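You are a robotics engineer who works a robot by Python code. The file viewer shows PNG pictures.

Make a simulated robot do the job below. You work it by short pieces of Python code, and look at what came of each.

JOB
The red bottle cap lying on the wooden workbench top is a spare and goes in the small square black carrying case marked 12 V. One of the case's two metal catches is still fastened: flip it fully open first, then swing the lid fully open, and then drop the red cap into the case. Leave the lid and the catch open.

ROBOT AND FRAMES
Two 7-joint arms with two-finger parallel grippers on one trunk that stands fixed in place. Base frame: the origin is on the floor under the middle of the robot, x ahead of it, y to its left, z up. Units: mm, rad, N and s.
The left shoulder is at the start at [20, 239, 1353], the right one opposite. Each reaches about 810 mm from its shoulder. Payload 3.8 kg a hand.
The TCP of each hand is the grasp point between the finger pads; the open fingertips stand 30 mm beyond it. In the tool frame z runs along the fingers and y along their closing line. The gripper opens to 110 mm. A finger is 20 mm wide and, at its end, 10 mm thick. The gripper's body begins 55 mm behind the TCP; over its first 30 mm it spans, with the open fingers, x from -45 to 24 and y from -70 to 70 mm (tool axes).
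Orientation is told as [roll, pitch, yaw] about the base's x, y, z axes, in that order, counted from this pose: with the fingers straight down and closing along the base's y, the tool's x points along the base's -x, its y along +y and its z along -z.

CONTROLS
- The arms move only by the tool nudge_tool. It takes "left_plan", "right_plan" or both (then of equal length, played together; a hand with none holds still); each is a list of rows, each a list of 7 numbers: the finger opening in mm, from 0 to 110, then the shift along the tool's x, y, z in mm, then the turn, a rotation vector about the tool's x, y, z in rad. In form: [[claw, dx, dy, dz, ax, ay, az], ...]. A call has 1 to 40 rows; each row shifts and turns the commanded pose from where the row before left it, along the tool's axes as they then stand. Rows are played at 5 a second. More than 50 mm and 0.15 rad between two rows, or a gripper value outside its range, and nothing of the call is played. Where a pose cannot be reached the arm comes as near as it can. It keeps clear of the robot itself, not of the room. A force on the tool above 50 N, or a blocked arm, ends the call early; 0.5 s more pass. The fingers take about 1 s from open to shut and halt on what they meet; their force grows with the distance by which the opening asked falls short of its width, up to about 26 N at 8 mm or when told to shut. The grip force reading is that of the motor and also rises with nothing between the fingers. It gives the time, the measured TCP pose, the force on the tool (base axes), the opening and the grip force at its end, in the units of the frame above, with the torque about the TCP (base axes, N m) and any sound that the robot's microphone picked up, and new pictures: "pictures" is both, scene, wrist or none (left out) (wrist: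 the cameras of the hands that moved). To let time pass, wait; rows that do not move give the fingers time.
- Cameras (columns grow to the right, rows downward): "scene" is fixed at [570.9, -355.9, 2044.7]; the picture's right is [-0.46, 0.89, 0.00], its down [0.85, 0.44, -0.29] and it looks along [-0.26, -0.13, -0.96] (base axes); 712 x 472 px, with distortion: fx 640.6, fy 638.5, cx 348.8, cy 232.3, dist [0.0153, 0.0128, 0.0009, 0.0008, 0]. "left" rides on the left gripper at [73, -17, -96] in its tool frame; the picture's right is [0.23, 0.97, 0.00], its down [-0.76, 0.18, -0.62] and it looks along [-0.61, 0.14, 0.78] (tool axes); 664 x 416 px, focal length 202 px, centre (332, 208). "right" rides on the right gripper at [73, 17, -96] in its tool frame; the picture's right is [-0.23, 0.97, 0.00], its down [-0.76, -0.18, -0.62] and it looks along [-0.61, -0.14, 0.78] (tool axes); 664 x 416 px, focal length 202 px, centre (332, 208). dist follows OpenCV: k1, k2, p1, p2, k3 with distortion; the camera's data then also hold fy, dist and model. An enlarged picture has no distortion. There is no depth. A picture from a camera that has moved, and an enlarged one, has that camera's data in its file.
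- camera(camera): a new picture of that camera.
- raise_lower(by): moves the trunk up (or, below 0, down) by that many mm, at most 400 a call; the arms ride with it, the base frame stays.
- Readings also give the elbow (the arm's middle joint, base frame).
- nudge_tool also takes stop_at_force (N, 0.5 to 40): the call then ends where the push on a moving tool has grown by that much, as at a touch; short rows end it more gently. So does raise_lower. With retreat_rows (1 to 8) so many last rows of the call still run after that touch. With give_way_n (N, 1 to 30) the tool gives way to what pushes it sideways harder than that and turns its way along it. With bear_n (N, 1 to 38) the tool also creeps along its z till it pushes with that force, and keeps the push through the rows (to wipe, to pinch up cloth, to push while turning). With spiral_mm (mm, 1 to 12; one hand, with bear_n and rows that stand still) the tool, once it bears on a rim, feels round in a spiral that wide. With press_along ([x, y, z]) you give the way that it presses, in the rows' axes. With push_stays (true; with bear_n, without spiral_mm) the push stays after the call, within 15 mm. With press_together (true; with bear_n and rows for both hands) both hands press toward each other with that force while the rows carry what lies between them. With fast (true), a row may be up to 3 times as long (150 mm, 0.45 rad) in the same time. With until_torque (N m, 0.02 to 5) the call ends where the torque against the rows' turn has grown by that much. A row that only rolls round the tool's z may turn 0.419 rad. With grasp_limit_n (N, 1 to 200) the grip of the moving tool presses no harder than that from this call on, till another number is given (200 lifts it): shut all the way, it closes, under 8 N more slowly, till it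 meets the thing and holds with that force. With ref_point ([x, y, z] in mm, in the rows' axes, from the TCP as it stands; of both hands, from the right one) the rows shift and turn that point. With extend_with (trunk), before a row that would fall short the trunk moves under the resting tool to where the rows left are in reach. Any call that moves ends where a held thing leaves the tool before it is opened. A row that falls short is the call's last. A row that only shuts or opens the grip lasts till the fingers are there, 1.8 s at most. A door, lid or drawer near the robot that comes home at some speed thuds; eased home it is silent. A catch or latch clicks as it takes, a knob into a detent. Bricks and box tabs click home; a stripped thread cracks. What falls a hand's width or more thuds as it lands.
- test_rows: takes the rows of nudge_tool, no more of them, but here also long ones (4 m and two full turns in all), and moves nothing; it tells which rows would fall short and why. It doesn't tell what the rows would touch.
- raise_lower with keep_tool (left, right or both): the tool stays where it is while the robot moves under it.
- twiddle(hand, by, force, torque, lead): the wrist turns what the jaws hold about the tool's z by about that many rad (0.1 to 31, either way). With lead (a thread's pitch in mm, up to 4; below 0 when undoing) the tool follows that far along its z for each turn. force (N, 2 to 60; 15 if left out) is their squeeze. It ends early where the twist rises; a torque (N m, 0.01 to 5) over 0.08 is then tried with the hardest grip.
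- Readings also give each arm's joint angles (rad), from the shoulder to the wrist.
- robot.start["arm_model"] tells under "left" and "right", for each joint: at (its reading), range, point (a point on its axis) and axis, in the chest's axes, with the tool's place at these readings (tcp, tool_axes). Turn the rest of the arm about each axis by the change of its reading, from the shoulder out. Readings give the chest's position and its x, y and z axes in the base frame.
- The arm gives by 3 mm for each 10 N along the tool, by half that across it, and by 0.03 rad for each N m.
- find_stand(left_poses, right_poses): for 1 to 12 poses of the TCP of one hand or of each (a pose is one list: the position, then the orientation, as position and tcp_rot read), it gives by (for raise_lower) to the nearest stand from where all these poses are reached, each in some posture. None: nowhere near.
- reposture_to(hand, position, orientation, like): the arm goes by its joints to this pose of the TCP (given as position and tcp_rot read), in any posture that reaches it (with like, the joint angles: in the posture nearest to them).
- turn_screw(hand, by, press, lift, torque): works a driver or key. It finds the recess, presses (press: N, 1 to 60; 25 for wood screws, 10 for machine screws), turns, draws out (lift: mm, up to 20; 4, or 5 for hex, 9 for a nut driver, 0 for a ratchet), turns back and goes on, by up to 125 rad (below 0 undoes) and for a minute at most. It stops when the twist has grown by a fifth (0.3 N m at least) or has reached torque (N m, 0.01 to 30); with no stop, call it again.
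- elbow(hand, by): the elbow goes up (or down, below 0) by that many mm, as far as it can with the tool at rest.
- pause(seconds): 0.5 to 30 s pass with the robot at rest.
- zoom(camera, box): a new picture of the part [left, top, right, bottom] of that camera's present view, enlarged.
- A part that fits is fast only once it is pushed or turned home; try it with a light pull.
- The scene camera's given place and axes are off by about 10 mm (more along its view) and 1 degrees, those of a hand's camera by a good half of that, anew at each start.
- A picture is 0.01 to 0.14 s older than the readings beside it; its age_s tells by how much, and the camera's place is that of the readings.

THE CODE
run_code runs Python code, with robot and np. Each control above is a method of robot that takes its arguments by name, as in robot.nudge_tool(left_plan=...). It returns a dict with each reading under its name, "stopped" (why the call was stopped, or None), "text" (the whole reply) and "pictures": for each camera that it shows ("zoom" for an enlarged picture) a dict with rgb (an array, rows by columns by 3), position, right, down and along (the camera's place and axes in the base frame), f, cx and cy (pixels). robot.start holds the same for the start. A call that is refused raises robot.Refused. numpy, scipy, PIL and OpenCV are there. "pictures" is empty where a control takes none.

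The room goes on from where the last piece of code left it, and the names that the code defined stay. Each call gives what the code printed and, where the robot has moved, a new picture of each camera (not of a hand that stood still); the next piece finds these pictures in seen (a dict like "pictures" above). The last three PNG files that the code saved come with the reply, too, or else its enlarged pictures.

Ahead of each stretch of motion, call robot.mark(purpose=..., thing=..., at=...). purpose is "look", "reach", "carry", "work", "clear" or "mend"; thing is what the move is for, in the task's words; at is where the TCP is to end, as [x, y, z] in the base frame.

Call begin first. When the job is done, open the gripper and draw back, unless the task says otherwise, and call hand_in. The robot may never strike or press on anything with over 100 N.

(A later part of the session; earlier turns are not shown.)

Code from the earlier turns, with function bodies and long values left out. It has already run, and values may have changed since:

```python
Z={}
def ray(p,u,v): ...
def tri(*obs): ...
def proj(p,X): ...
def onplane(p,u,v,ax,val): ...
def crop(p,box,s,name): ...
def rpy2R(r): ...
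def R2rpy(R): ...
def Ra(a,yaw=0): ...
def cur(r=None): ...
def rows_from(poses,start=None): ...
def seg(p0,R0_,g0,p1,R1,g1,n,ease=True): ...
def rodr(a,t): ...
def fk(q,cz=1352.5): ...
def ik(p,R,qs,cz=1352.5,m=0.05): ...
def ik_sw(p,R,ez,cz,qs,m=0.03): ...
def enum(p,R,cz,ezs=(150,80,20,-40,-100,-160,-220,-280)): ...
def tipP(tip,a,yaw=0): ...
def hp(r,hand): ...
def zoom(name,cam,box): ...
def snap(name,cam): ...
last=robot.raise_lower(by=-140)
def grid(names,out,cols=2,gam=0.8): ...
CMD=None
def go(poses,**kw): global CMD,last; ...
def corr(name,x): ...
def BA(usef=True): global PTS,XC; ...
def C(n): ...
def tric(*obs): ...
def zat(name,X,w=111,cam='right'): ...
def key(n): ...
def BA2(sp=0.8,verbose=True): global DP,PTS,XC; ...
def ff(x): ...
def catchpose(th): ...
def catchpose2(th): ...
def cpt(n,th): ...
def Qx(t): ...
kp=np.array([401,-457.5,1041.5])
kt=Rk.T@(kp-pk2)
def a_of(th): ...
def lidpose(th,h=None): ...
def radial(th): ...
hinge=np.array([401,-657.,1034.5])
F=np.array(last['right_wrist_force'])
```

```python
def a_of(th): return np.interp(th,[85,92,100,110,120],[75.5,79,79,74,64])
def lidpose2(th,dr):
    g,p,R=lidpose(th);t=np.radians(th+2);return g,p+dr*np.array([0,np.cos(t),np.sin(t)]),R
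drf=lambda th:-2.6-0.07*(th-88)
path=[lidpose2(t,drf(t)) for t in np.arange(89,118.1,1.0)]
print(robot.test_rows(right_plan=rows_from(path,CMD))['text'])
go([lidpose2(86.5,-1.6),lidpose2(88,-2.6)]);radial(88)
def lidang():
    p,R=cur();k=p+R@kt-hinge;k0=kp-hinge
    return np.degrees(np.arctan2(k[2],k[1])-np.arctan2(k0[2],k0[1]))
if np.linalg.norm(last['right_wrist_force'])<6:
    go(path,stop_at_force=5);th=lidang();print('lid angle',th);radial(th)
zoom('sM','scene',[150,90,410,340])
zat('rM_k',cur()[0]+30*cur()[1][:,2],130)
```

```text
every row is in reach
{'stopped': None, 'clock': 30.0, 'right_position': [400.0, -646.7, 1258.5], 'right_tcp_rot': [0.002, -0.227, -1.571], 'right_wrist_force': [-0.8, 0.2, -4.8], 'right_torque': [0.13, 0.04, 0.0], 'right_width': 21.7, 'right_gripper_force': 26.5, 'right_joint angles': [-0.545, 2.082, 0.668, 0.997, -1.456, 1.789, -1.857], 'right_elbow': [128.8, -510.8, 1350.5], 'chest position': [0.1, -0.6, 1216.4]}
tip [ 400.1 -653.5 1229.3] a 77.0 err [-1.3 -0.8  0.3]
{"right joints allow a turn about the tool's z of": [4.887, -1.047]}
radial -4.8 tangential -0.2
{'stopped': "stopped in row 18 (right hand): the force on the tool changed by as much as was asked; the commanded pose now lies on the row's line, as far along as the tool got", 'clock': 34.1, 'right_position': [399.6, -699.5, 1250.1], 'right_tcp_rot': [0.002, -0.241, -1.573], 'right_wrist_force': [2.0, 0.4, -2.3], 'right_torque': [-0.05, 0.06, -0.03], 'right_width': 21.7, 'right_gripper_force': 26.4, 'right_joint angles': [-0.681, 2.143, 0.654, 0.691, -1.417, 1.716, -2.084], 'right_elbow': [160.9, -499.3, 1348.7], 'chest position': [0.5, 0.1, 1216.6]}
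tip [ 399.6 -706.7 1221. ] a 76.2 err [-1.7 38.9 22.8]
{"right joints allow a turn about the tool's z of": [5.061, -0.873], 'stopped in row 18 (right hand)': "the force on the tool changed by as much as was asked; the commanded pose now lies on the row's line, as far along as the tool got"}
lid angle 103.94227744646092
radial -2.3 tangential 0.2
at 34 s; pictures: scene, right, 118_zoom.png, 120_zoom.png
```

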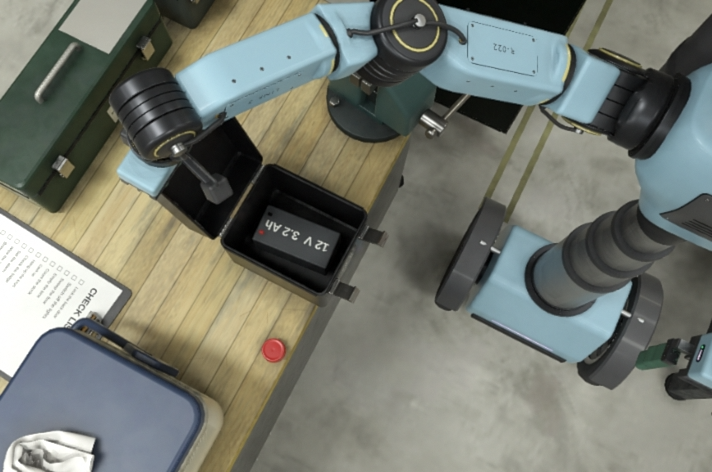

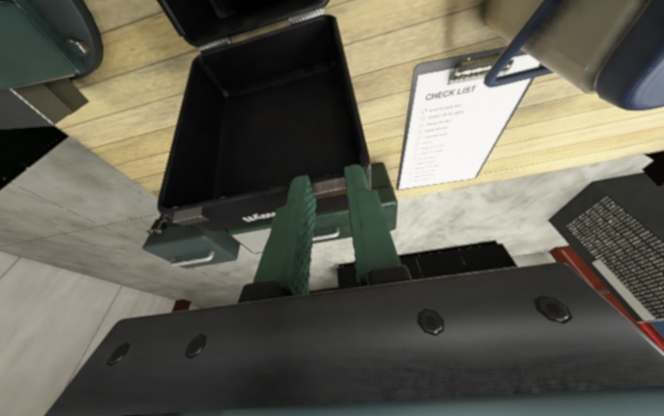

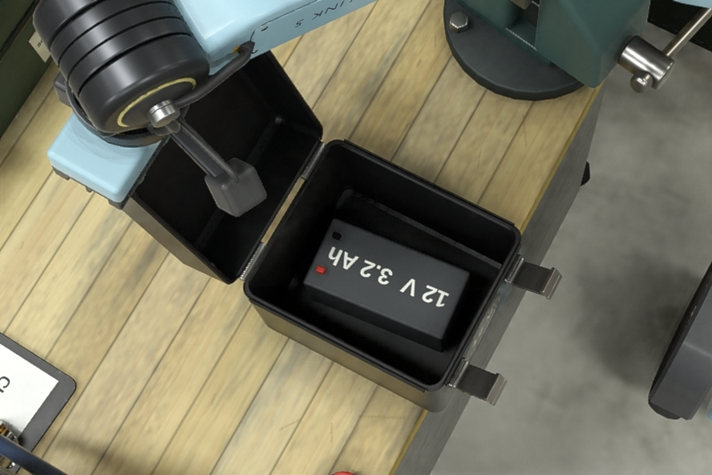

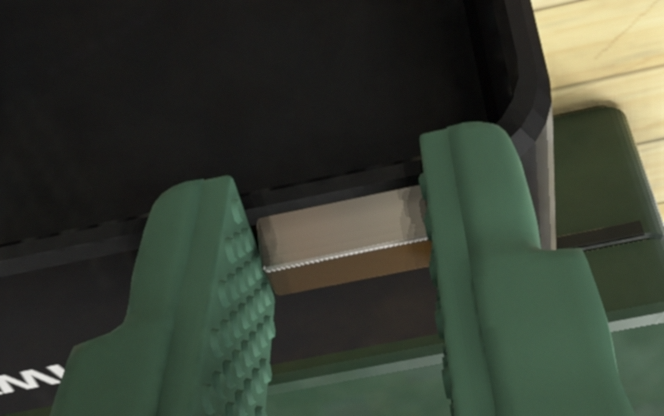

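```python
pm,Rr=cur();t=np.radians(106);d=np.array([0,-np.sin(t),np.cos(t)])
go([(0,pm+2.5*d,Rr)]*3)
F=np.array(last['right_mean force']);print('tangential',F@d,'angle',lidang())
zoom('sN','scene',[150,90,410,340])
```

```text
{'stopped': None, 'clock': 34.8, 'right_position': [400.2, -701.3, 1250.1], 'right_tcp_rot': [0.001, -0.243, -1.573], 'right_wrist_force': [-1.7, 2.1, -1.1], 'right_torque': [0.13, -0.05, -0.04], 'right_width': 21.7, 'right_gripper_force': 26.3, 'right_joint angles': [-0.691, 2.149, 0.653, 0.677, -1.415, 1.712, -2.091], 'right_elbow': [161.1, -498.3, 1346.1], 'chest position': [0.0, 0.2, 1216.6]}
tip [ 400.2 -708.5 1221. ] a 76.1 err [0.6 0.6 0.7]
{'left_mean force': [-0.01, 0.15, 0.58], 'right_mean force': [-1.83, 2.21, -0.65], "right joints allow a turn about the tool's z of": [5.061, -0.873]}
tangential -1.9452240667426353 angle 104.45792870169399
at 35 s; pictures: scene, 123_zoom.png
```

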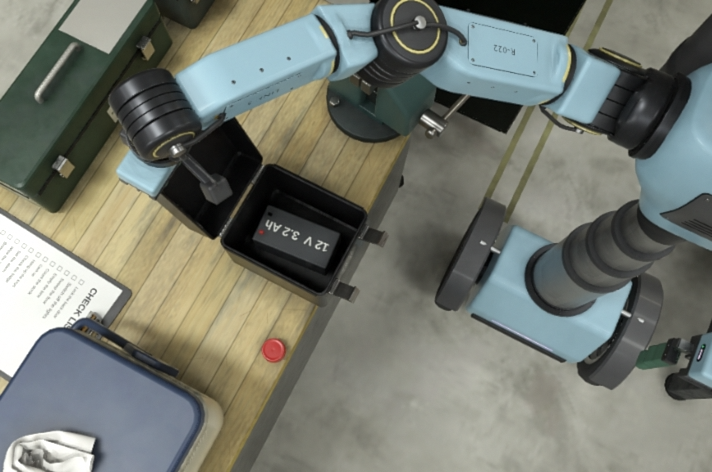

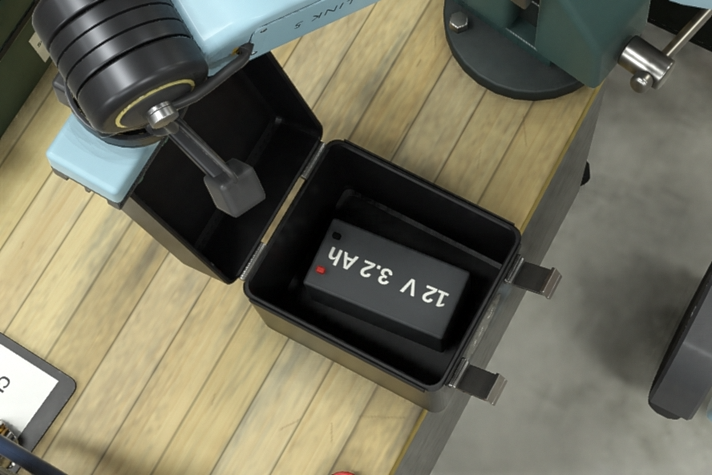

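```python
zoom('s_in','scene',[215,160,385,310]);zoom('s_suit','scene',[60,290,300,472])
grid(['s_in'],'a.png',1,0.5);grid(['s_suit'],'b.png',1,0.8);grid(['rC','rD'],'c.png',1,0.8)
c=C('s_cap');ct=PTS['cap']
print('cap',ct,'dia',np.linalg.norm(onplane(c,279,241,2,ct[2])-onplane(c,416,241,2,ct[2])),np.linalg.norm(onplane(c,347,170,2,ct[2])-onplane(c,347,307,2,ct[2])))
for nm in ['rC_cap','lB_cap','r_c']:print(nm,proj(C(nm),ct),proj(C(nm),ct-[0,0,14]))
```

```text
cap [ 530.49 -509.6   937.83] dia 38.28276374558134 37.77366807711426
rC_cap [331.75 234.26] [310.45 209.89]
lB_cap [289.88 210.69] [324.65 199.16]
r_c [315.72 368.67] [317.07 355.47]
at 35 s; pictures: a.png, b.png, c.png
```

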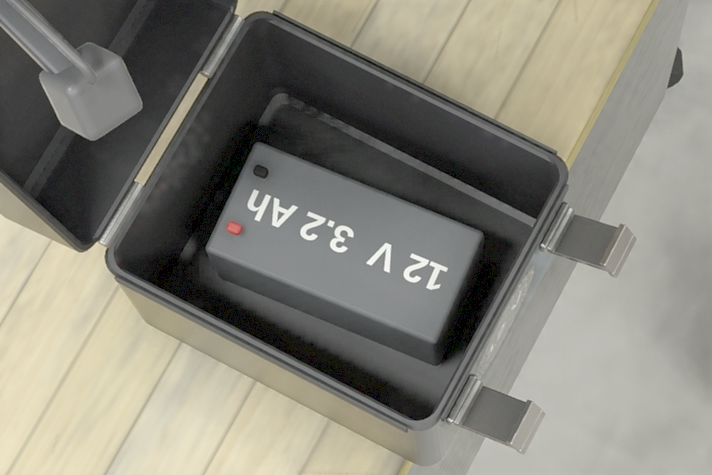

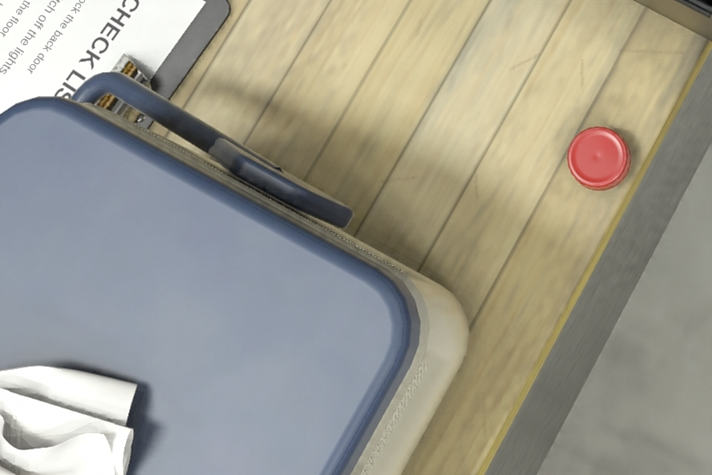

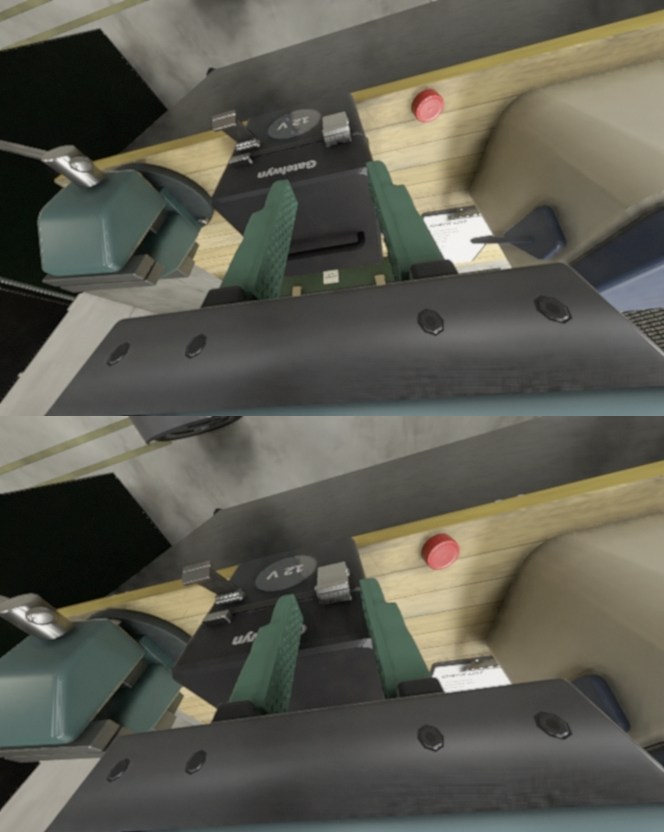

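```python
def redspot(n,box):
    a=Z[n]['rgb'].astype(int)[box[1]:box[3],box[0]:box[2]];w=np.clip(a[...,0]-a[...,1]-25,0,None);v,u=np.indices(w.shape)
    return (n,(u*w).sum()/w.sum()+box[0]+.5,(v*w).sum()/w.sum()+box[1]+.5)
o=[redspot('s_in',(215,210,255,245)),redspot('rK_k_full',(290,80,320,105)),redspot('rL_k_full',(275,20,305,50)),redspot('rJ_k_full',(300,110,322,130))]
print(o,tric(*o));zt=tric(*o)[0][2]-3
print('battery top',[onplane(C('s_in'),u,v,2,zt) for u,v in [(257,141),(484,232),(437,345),(205,248)]],'foot',onplane(C('s_in'),438,364,2,928))
print('rim inner',[onplane(C('s_in'),u,v,2,1036) for u,v in [(270,330),(490,325),(400,84),(175,140)]])
print('cool box face',[onplane(C('s_suit'),u,v,2,z) for u,v,z in [(420,270,930),(420,270,1150),(330,240,1150),(352,213,1100),(352,213,1150),(468,330,1100),(468,330,930)]])
print('foot of box',[onplane(C('rC'),u,v,2,925) for u,v in [(497,120),(470,190),(530,92)]])
print('bracket',tric(('rC',545,208),('rD',575,260),('s_suit',352,215)))
pc,Rc=tipP([530.5,-509.6,928],90)
for a_ in [90,85,80]:
    pc,Rc=tipP([530.5,-509.6,928],a_)
    P=[(40,cur()[0]-25*cur()[1][:,2],cur()[1]),(60,)+tipP([490,-560,1170],84),(60,)+tipP([530,-508,1040],a_),(60,pc,Rc),(60,)+tipP([520,-512,1075],a_),(60,)+tipP([350,-550,1075],90),(60,)+tipP([350,-550,990],90)]
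    print(a_,robot.test_rows(right_plan=rows_from(P,CMD))['text'])
```

```text
[('s_in', np.float64(234.09871516467607), np.float64(228.1375316684763)), ('rK_k_full', np.float64(304.4986962190352), np.float64(89.8754889178618)), ('rL_k_full', np.float64(289.82531569452794), np.float64(34.06764882742033)), ('rJ_k_full', np.float64(309.8180327868852), np.float64(121.27377049180328))] (array([ 370.6, -612.4,  987.6]), [1.6, 1.7, 0.5, 0.5])
battery top [array([ 321.1, -627.6,  984.6]), array([ 310.7, -495.1,  984.6]), array([ 376.8, -488.9,  984.6]), array([ 386.2, -623.2,  984.6])] foot [ 375.7 -490.6  928. ]
rim inner [array([ 417.5, -560.3, 1036. ]), array([ 365.1, -463.5, 1036. ]), array([ 272.4, -563.4, 1036. ]), array([ 352.1, -651.9, 1036. ])]
cool box face [array([ 643.9, -576.1,  930. ]), array([ 628.7, -532.2, 1150. ]), array([ 636.6, -580.5, 1150. ]), array([ 623., -590., 1100.]), array([ 620. , -577.5, 1150. ]), array([ 647.3, -503.8, 1100. ]), array([ 661.8, -530.7,  930. ])]
foot of box [array([ 641. , -560.3,  925. ]), array([ 641.6, -716.2,  925. ]), array([ 672.7, -527.2,  925. ])]
bracket (array([ 624. , -599.4, 1069.4]), [5.2, 7.2, 2.8])
90 right hand would fall short: row 4 (row 4: joint 1, 2 at its end (1 is at the shoulder); short by 11.0 mm and 0.0 rad; another posture of the arm reaches the last pose; with extend_with the robot looks for a place from which the rows are in reach)
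85 every row is in reach
80 every row is in reach
at 35 s; pictures: scene
```

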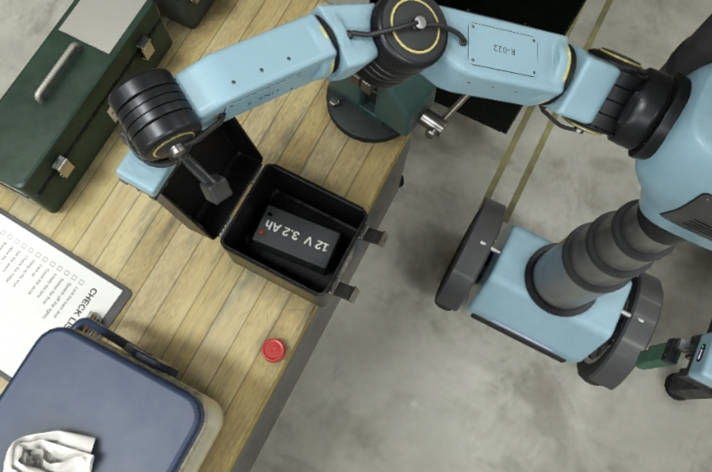

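```python
from scipy.interpolate import PchipInterpolator
def spline(W,n):
    W=np.array(W,float)  # tip x,y,z,a,g
    s=np.r_[0,np.cumsum(np.linalg.norm(np.diff(W[:,:3],axis=0),axis=1))];f=PchipInterpolator(s,W)
    out=[]
    for i in range(1,n+1):
        t=i/n;t=0.3*t+0.7*(3*t*t-2*t**3);w=f(t*s[-1]);out.append((w[4],)+tipP(w[:3],w[3]))
    return out
p0,Rr=CMD;t0=p0+30*Rr[:,2]
robot.mark(purpose='clear',thing='lid of the black case',at=list(map(float,p0-20*Rr[:,2])))
p1=p0-18*Rr[:,2]
go([(38,p0,Rr),(40,p0-7*Rr[:,2],Rr),(42,p1,Rr)])
t1=p1+30*Rr[:,2]
robot.mark(purpose='reach',thing='red bottle cap',at=list(map(float,tipP([530.5,-509.6,928],85)[0])))
path=spline([list(t1)+[76,42],[440,-635,1222,79,50],[505,-540,1115,84,60],[530,-505,985,85,62]],13)
print(robot.test_rows(right_plan=rows_from(path,CMD))['text'],np.linalg.norm(np.array(rows_from(path,CMD))[:,1:4],axis=1).max())
go(path)
zat('rO_cap',[530,-509,935],140);zoom('sO','scene',[130,80,410,340])
print(proj(C('rO_cap'),PTS['cap']))
```

```text
{'stopped': None, 'clock': 36.8, 'right_position': [400.7, -696.2, 1267.5], 'right_tcp_rot': [0.001, -0.243, -1.573], 'right_wrist_force': [0.3, 0.5, -0.2], 'right_torque': [0.01, 0.01, 0.0], 'right_width': 41.6, 'right_gripper_force': 0.1, 'right_joint angles': [-0.686, 2.182, 0.653, 0.63, -1.403, 1.74, -2.117], 'right_elbow': [166.1, -495.0, 1354.8], 'chest position': [0.3, 0.0, 1216.6]}
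tip [ 400.7 -703.4 1238.4] a 76.1 err [1.1 1.4 0.6]
{"right joints allow a turn about the tool's z of": [5.061, -0.873]}
every row is in reach 41.05651890165747
{'stopped': None, 'clock': 39.7, 'right_position': [530.5, -502.5, 1017.7], 'right_tcp_rot': [0.001, -0.09, -1.575], 'right_wrist_force': [0.8, -0.2, 0.3], 'right_torque': [0.0, 0.02, 0.04], 'right_width': 61.8, 'right_gripper_force': 0.0, 'right_joint angles': [-1.164, 2.323, 0.684, 1.045, -1.11, 1.244, -1.529], 'right_elbow': [245.9, -462.7, 1287.7], 'chest position': [0.3, 0.2, 1216.6]}
tip [ 530.5 -505.2  987.8] a 84.8 err [ 0.5 -0.1  2.8]
{"right joints allow a turn about the tool's z of": [4.712, -1.396]}
[335.94 218.38]
at 40 s; pictures: scene, right, 135_zoom.png, 136_zoom.png
```

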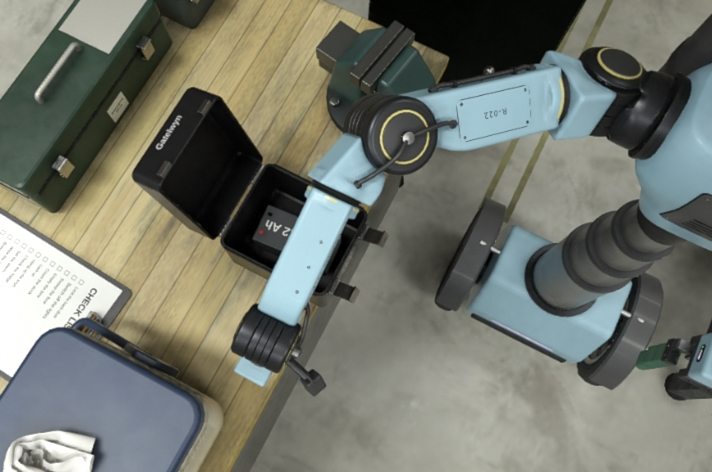

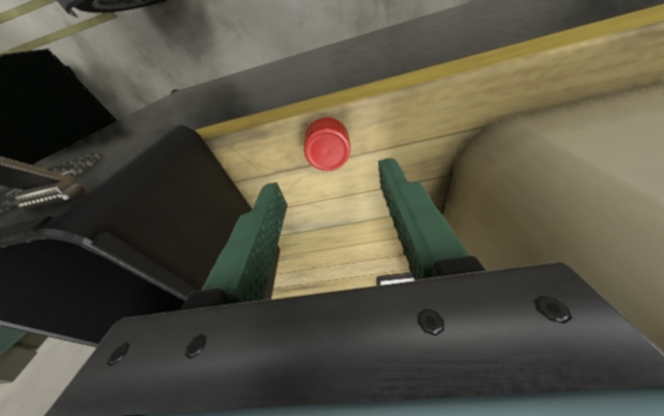

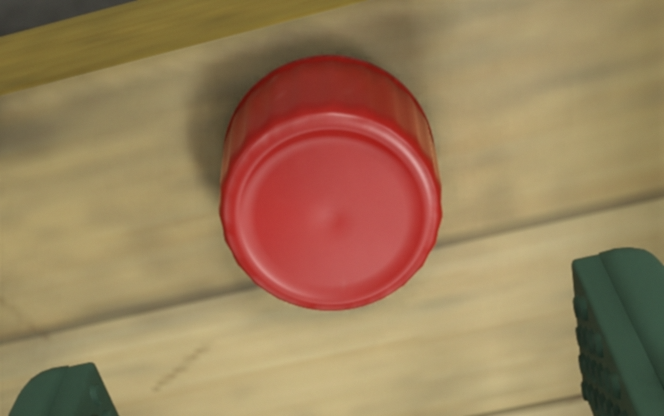

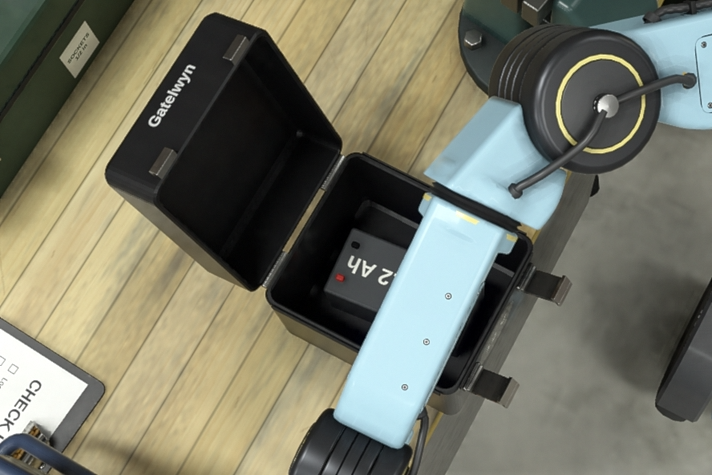

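```python
X=tric(('rO_cap',332,217),('rC_cap',329,236),('s_cap',346,237),('lB_cap',285,210),('r_c',316,368));print(X)
ct=X[0];c=C('rO_cap')
def circ(z,r):
    a=np.linspace(0,2*np.pi,90);P=np.array([proj(c,[ct[0]+r*np.cos(t),ct[1]+r*np.sin(t),z]) for t in a]);return P.min(0).round(),P.max(0).round()
for z in [938,934,926,923,920,917]:print(z,circ(z,20))
for a_ in [85,82,79]:
    P=[(60,)+tipP([ct[0],ct[1],z],a_) for z in [965,945,926]]
    print(a_,robot.test_rows(right_plan=rows_from(P,CMD))['text'])
```

```text
(array([ 530. , -509.5,  938.5]), [0.6, 0.3, 0.6, 0.7, 0.3])
938 (array([218., 105.]), array([447., 316.]))
934 (array([219.,  95.]), array([445., 304.]))
926 (array([223.,  76.]), array([441., 282.]))
923 (array([224.,  70.]), array([439., 274.]))
920 (array([225.,  63.]), array([438., 266.]))
917 (array([226.,  57.]), array([436., 258.]))
85 every row is in reach
82 every row is in reach
79 every row is in reach
at 40 s; pictures: scene
```

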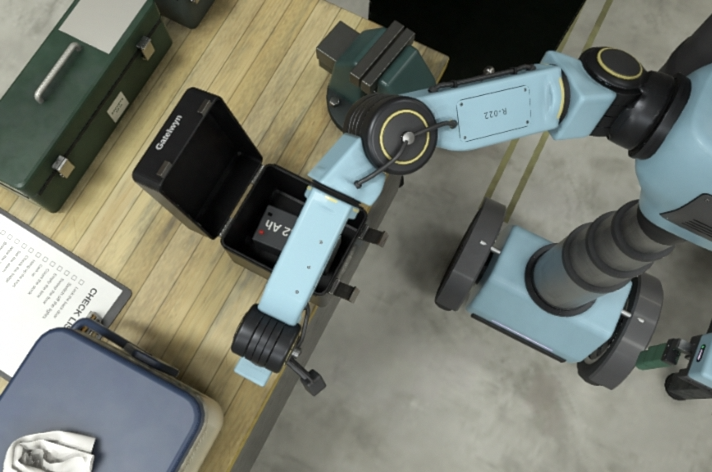

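```python
p0,Rr=CMD
pc,Rc=tipP([530,-509.8,924.5],84)
go(seg(p0,Rr,62,pc,Rc,54,6))
if not last['stopped'] and np.linalg.norm(last['right_wrist_force'])<4:
    go([(0,pc,Rc)],grasp_limit_n=14)
zat('rP_cap',[530,-509,930],160)
```

```text
{'stopped': None, 'clock': 41.7, 'right_position': [528.5, -506.8, 958.5], 'right_tcp_rot': [0.006, -0.102, -1.567], 'right_wrist_force': [0.7, -0.9, 0.2], 'right_torque': [0.0, -0.01, -0.01], 'right_width': 54.3, 'right_gripper_force': 0.0, 'right_joint angles': [-1.15, 2.555, 0.131, 1.035, -0.557, 0.927, -1.735], 'right_elbow': [278.0, -411.7, 1295.8], 'chest position': [-0.1, 0.5, 1212.6]}
tip [ 528.7 -509.9  928.7] a 84.2 err [-1.5 -0.1  4.2]
{"right joints allow a turn about the tool's z of": [0.0, 0.0]}
{'stopped': None, 'clock': 43.0, 'right_position': [528.4, -506.8, 958.5], 'right_tcp_rot': [0.006, -0.102, -1.567], 'right_wrist_force': [0.4, 0.1, 0.4], 'right_torque': [-0.03, 0.02, 0.0], 'right_width': 38.5, 'right_gripper_force': 12.1, 'right_joint angles': [-1.15, 2.555, 0.131, 1.035, -0.559, 0.927, -1.735], 'right_elbow': [281.1, -413.7, 1295.0], 'chest position': [-0.2, 0.5, 1212.6]}
tip [ 528.6 -509.9  928.7] a 84.2 err [-1.6 -0.1  4.2]
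{'left_mean force': [-0.08, -0.01, 0.02], 'right_mean force': [-0.07, -0.05, -0.13], "right joints allow a turn about the tool's z of": [0.0, 0.0]}
at 43 s; pictures: scene, right, 145_zoom.png
```

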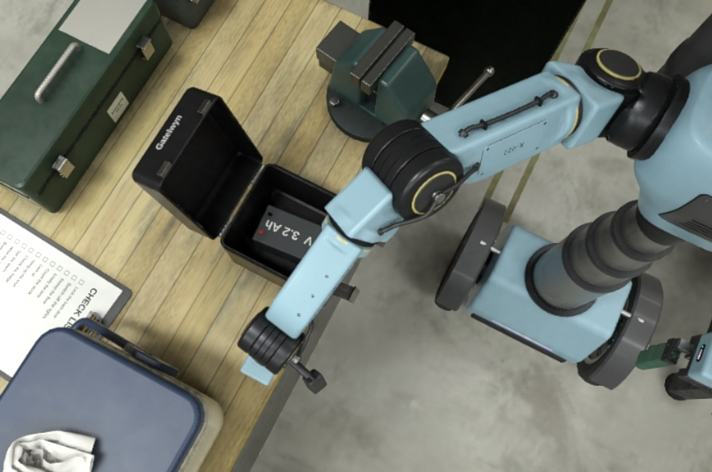

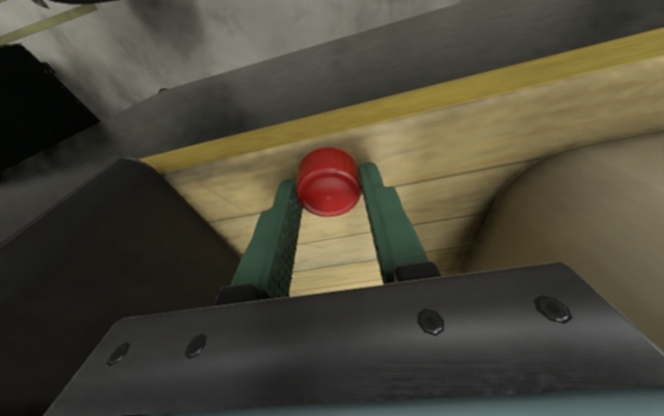

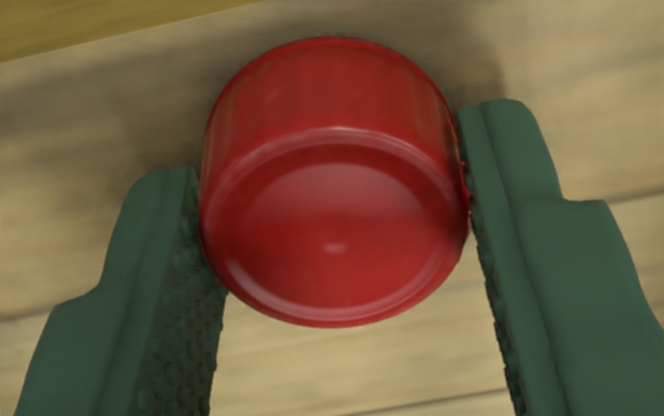

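```python
p0,Rr=CMD;t0=p0+30*Rr[:,2]
W=[list(t0)+[84,0],[527,-511,1005,84,0],[490,-522,1072,84,0],[410,-540,1078,84,0],[356,-550,1048,84,0],[349,-551,1010,84,0]]
path=spline(W,14)
print(robot.test_rows(right_plan=rows_from(path,CMD))['text'],np.linalg.norm(np.array(rows_from(path,CMD))[:,1:4],axis=1).max())
robot.mark(purpose='carry',thing='red bottle cap',at=list(map(float,tipP([349,-551,997],84)[0])))
go(path)
zat('rQ_cap',cur()[0]+35*cur()[1][:,2],220)
```

```text
every row is in reach 35.83337588066213
{'stopped': None, 'clock': 46.1, 'right_position': [348.3, -546.1, 1040.9], 'right_tcp_rot': [0.006, -0.102, -1.567], 'right_wrist_force': [-0.1, 0.6, 0.5], 'right_torque': [0.02, -0.02, 0.05], 'right_width': 38.5, 'right_gripper_force': 12.6, 'right_joint angles': [-0.204, 2.107, -0.243, 1.778, -1.203, 1.059, -1.45], 'right_elbow': [83.3, -519.3, 1365.6], 'chest position': [-1.0, -1.0, 1214.7]}
tip [ 348.5 -549.2 1011.1] a 84.2 err [-0.7  1.8  1.1]
{"right joints allow a turn about the tool's z of": [4.887, -1.571]}
at 46 s; pictures: scene, right, 150_zoom.png
```

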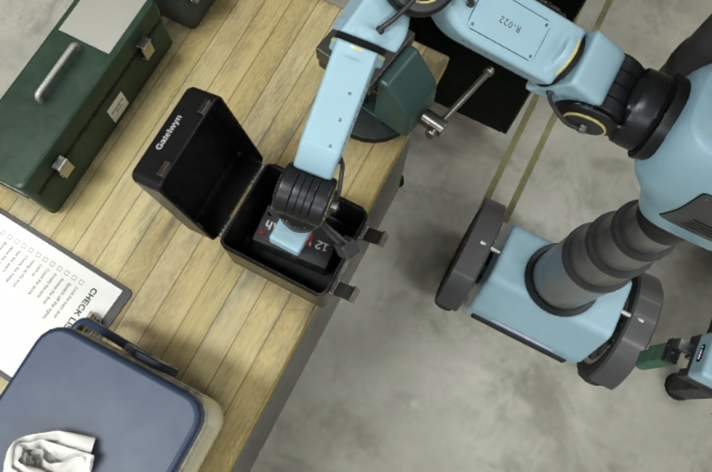

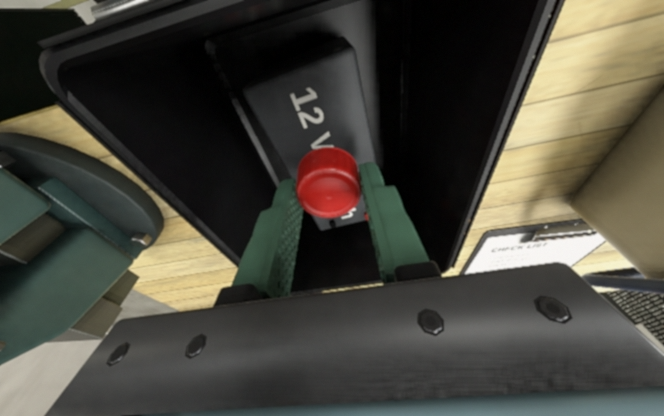

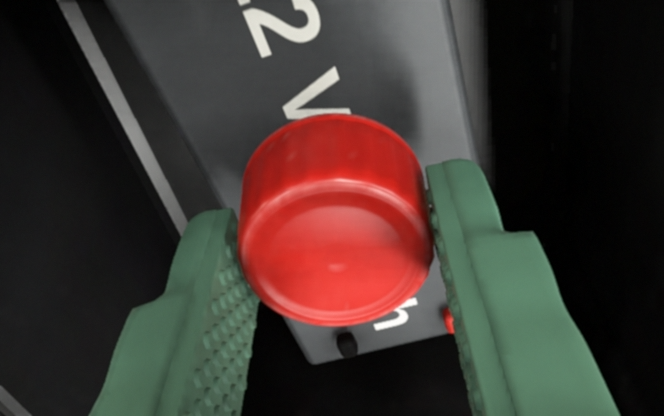

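```python
p0,Rr=CMD
go([(0,p0-[0,0,s],Rr) for s in [4,8,11,13,15]],stop_at_force=3)
p0,Rr=CMD or cur();t0=p0+30*Rr[:,2]
robot.mark(purpose='clear',thing='red bottle cap',at=list(map(float,tipP([350,-440,1200],84)[0])))
path=[(56,p0,Rr)]+spline([list(t0)+[84,56],[349,-548,1060,84,62],[350,-510,1140,84,95],[350,-440,1200,84,110]],10)
print(robot.test_rows(right_plan=rows_from(path,CMD))['text'],np.linalg.norm(np.array(rows_from(path,CMD))[:,1:4],axis=1).max())
go(path,grasp_limit_n=200)
zoom('sZ','scene',[120,75,410,340]);zat('rZ',[350,-520,1010],240)
grid(['sZ'],'a.png',1,0.7);grid(['rZ'],'b.png',1,0.7)
```

```text
{'stopped': None, 'clock': 47.4, 'right_position': [348.5, -547.4, 1026.9], 'right_tcp_rot': [0.006, -0.103, -1.566], 'right_wrist_force': [0.8, 0.5, -0.2], 'right_torque': [0.02, 0.01, -0.02], 'right_width': 38.5, 'right_gripper_force': 12.9, 'right_joint angles': [-0.241, 2.091, -0.232, 1.778, -1.225, 1.031, -1.433], 'right_elbow': [84.5, -523.4, 1357.6], 'chest position': [-1.0, -1.0, 1214.7]}
tip [ 348.7 -550.5  997.1] a 84.1 err [-0.5  0.5  2.1]
{"right joints allow a turn about the tool's z of": [4.887, -1.571]}
every row is in reach 34.13364072885919
{'stopped': None, 'clock': 50.3, 'right_position': [350.2, -437.3, 1232.1], 'right_tcp_rot': [0.003, -0.105, -1.567], 'right_wrist_force': [-0.4, 0.2, -0.4], 'right_torque': [-0.02, -0.01, 0.0], 'right_width': 109.1, 'right_gripper_force': 0.0, 'right_joint angles': [-0.035, 2.306, 0.126, 1.822, -0.941, 1.487, -1.293], 'right_elbow': [57.4, -475.3, 1433.9], 'chest position': [-0.0, 1.5, 1216.7]}
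tip [ 350.3 -440.4 1202.3] a 84.0 err [ 0.2 -0.4  2.3]
{"right joints allow a turn about the tool's z of": [4.363, -1.92]}
at 50 s; pictures: scene, right, a.png, b.png
```

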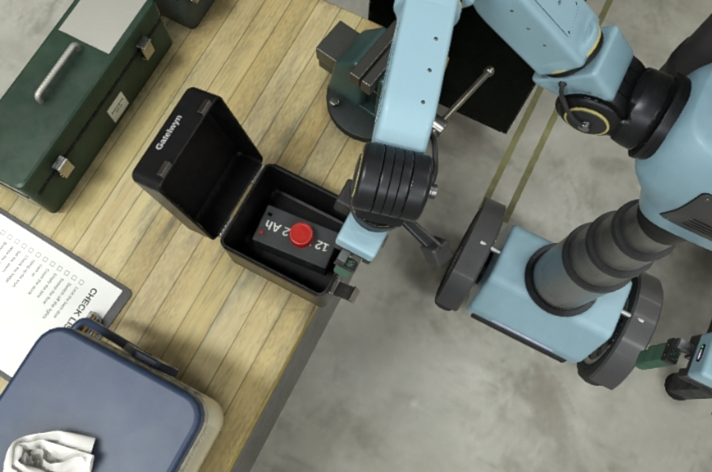

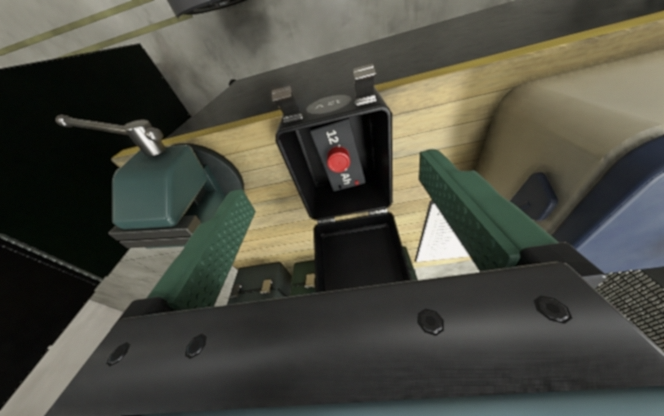

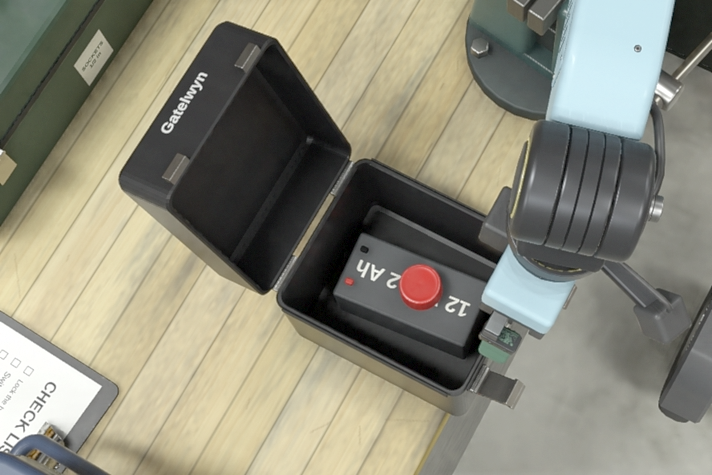

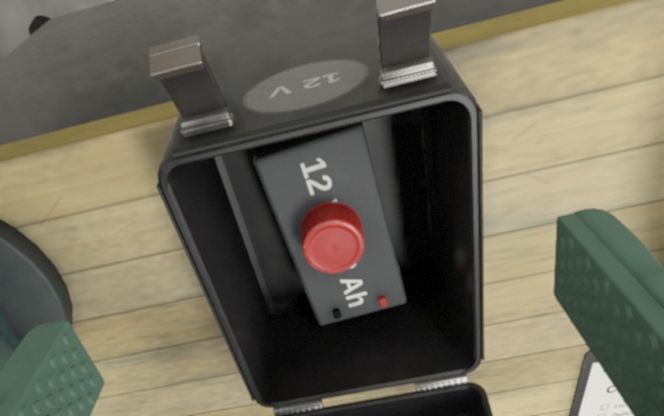

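```python
zoom('sY','scene',[300,205,420,325]);zoom('sX','scene',[150,90,410,340])
grid(['sY','sH','sX','sN'],'a.png',2,0.7)
print('cap top',tric(('sZ',421,285),('rZ',333,244)))
```

```text
cap top (array([ 344.9, -550.3,  998.6]), [0.1, 0.1])
at 50 s; pictures: a.png
```

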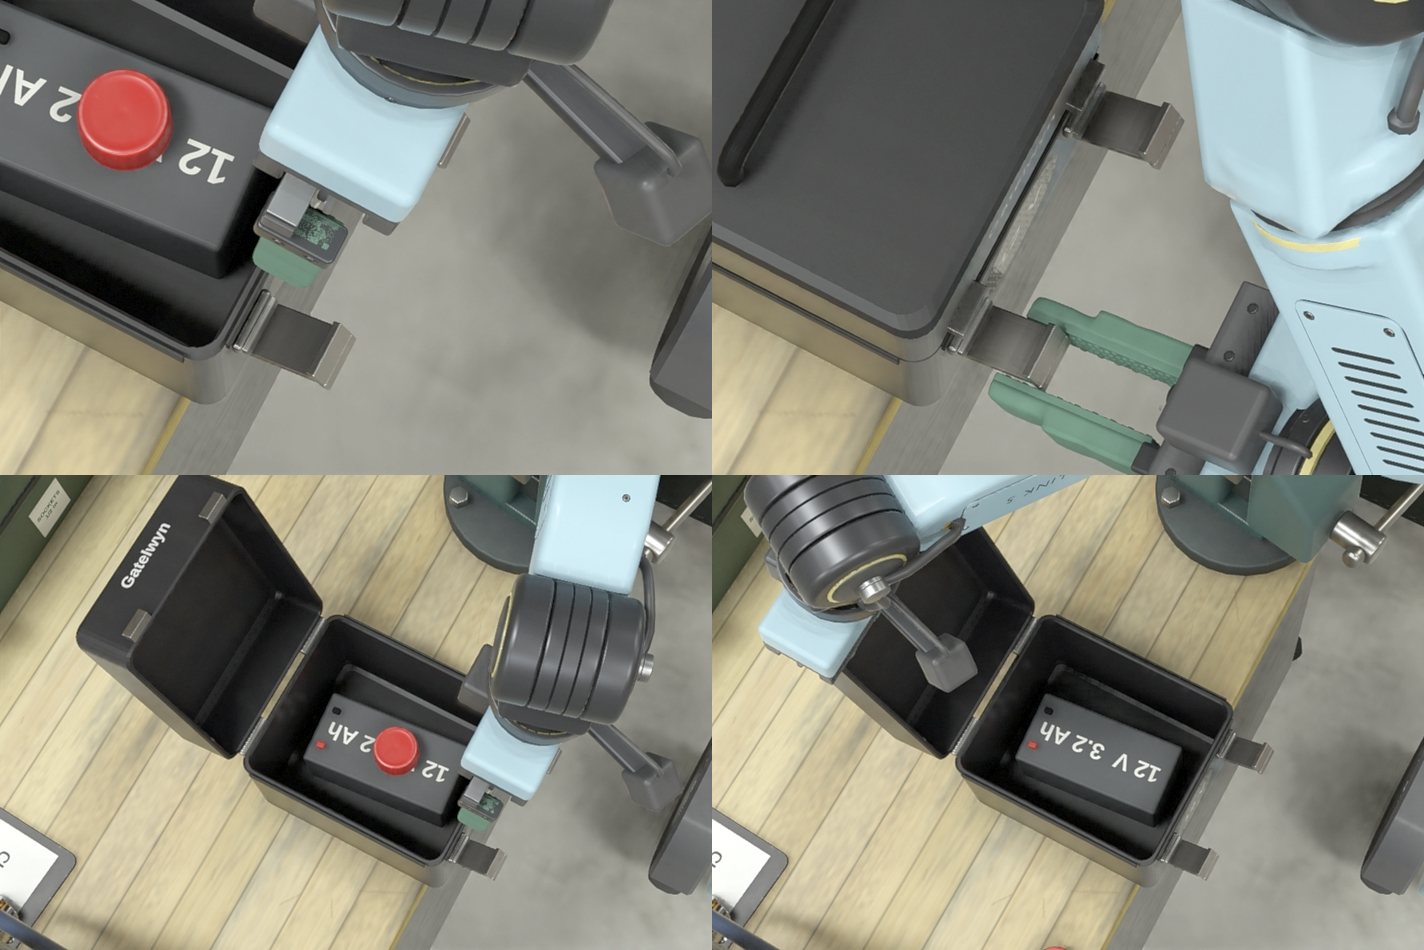

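Request:
hand_in()

```text
Handed in.
```

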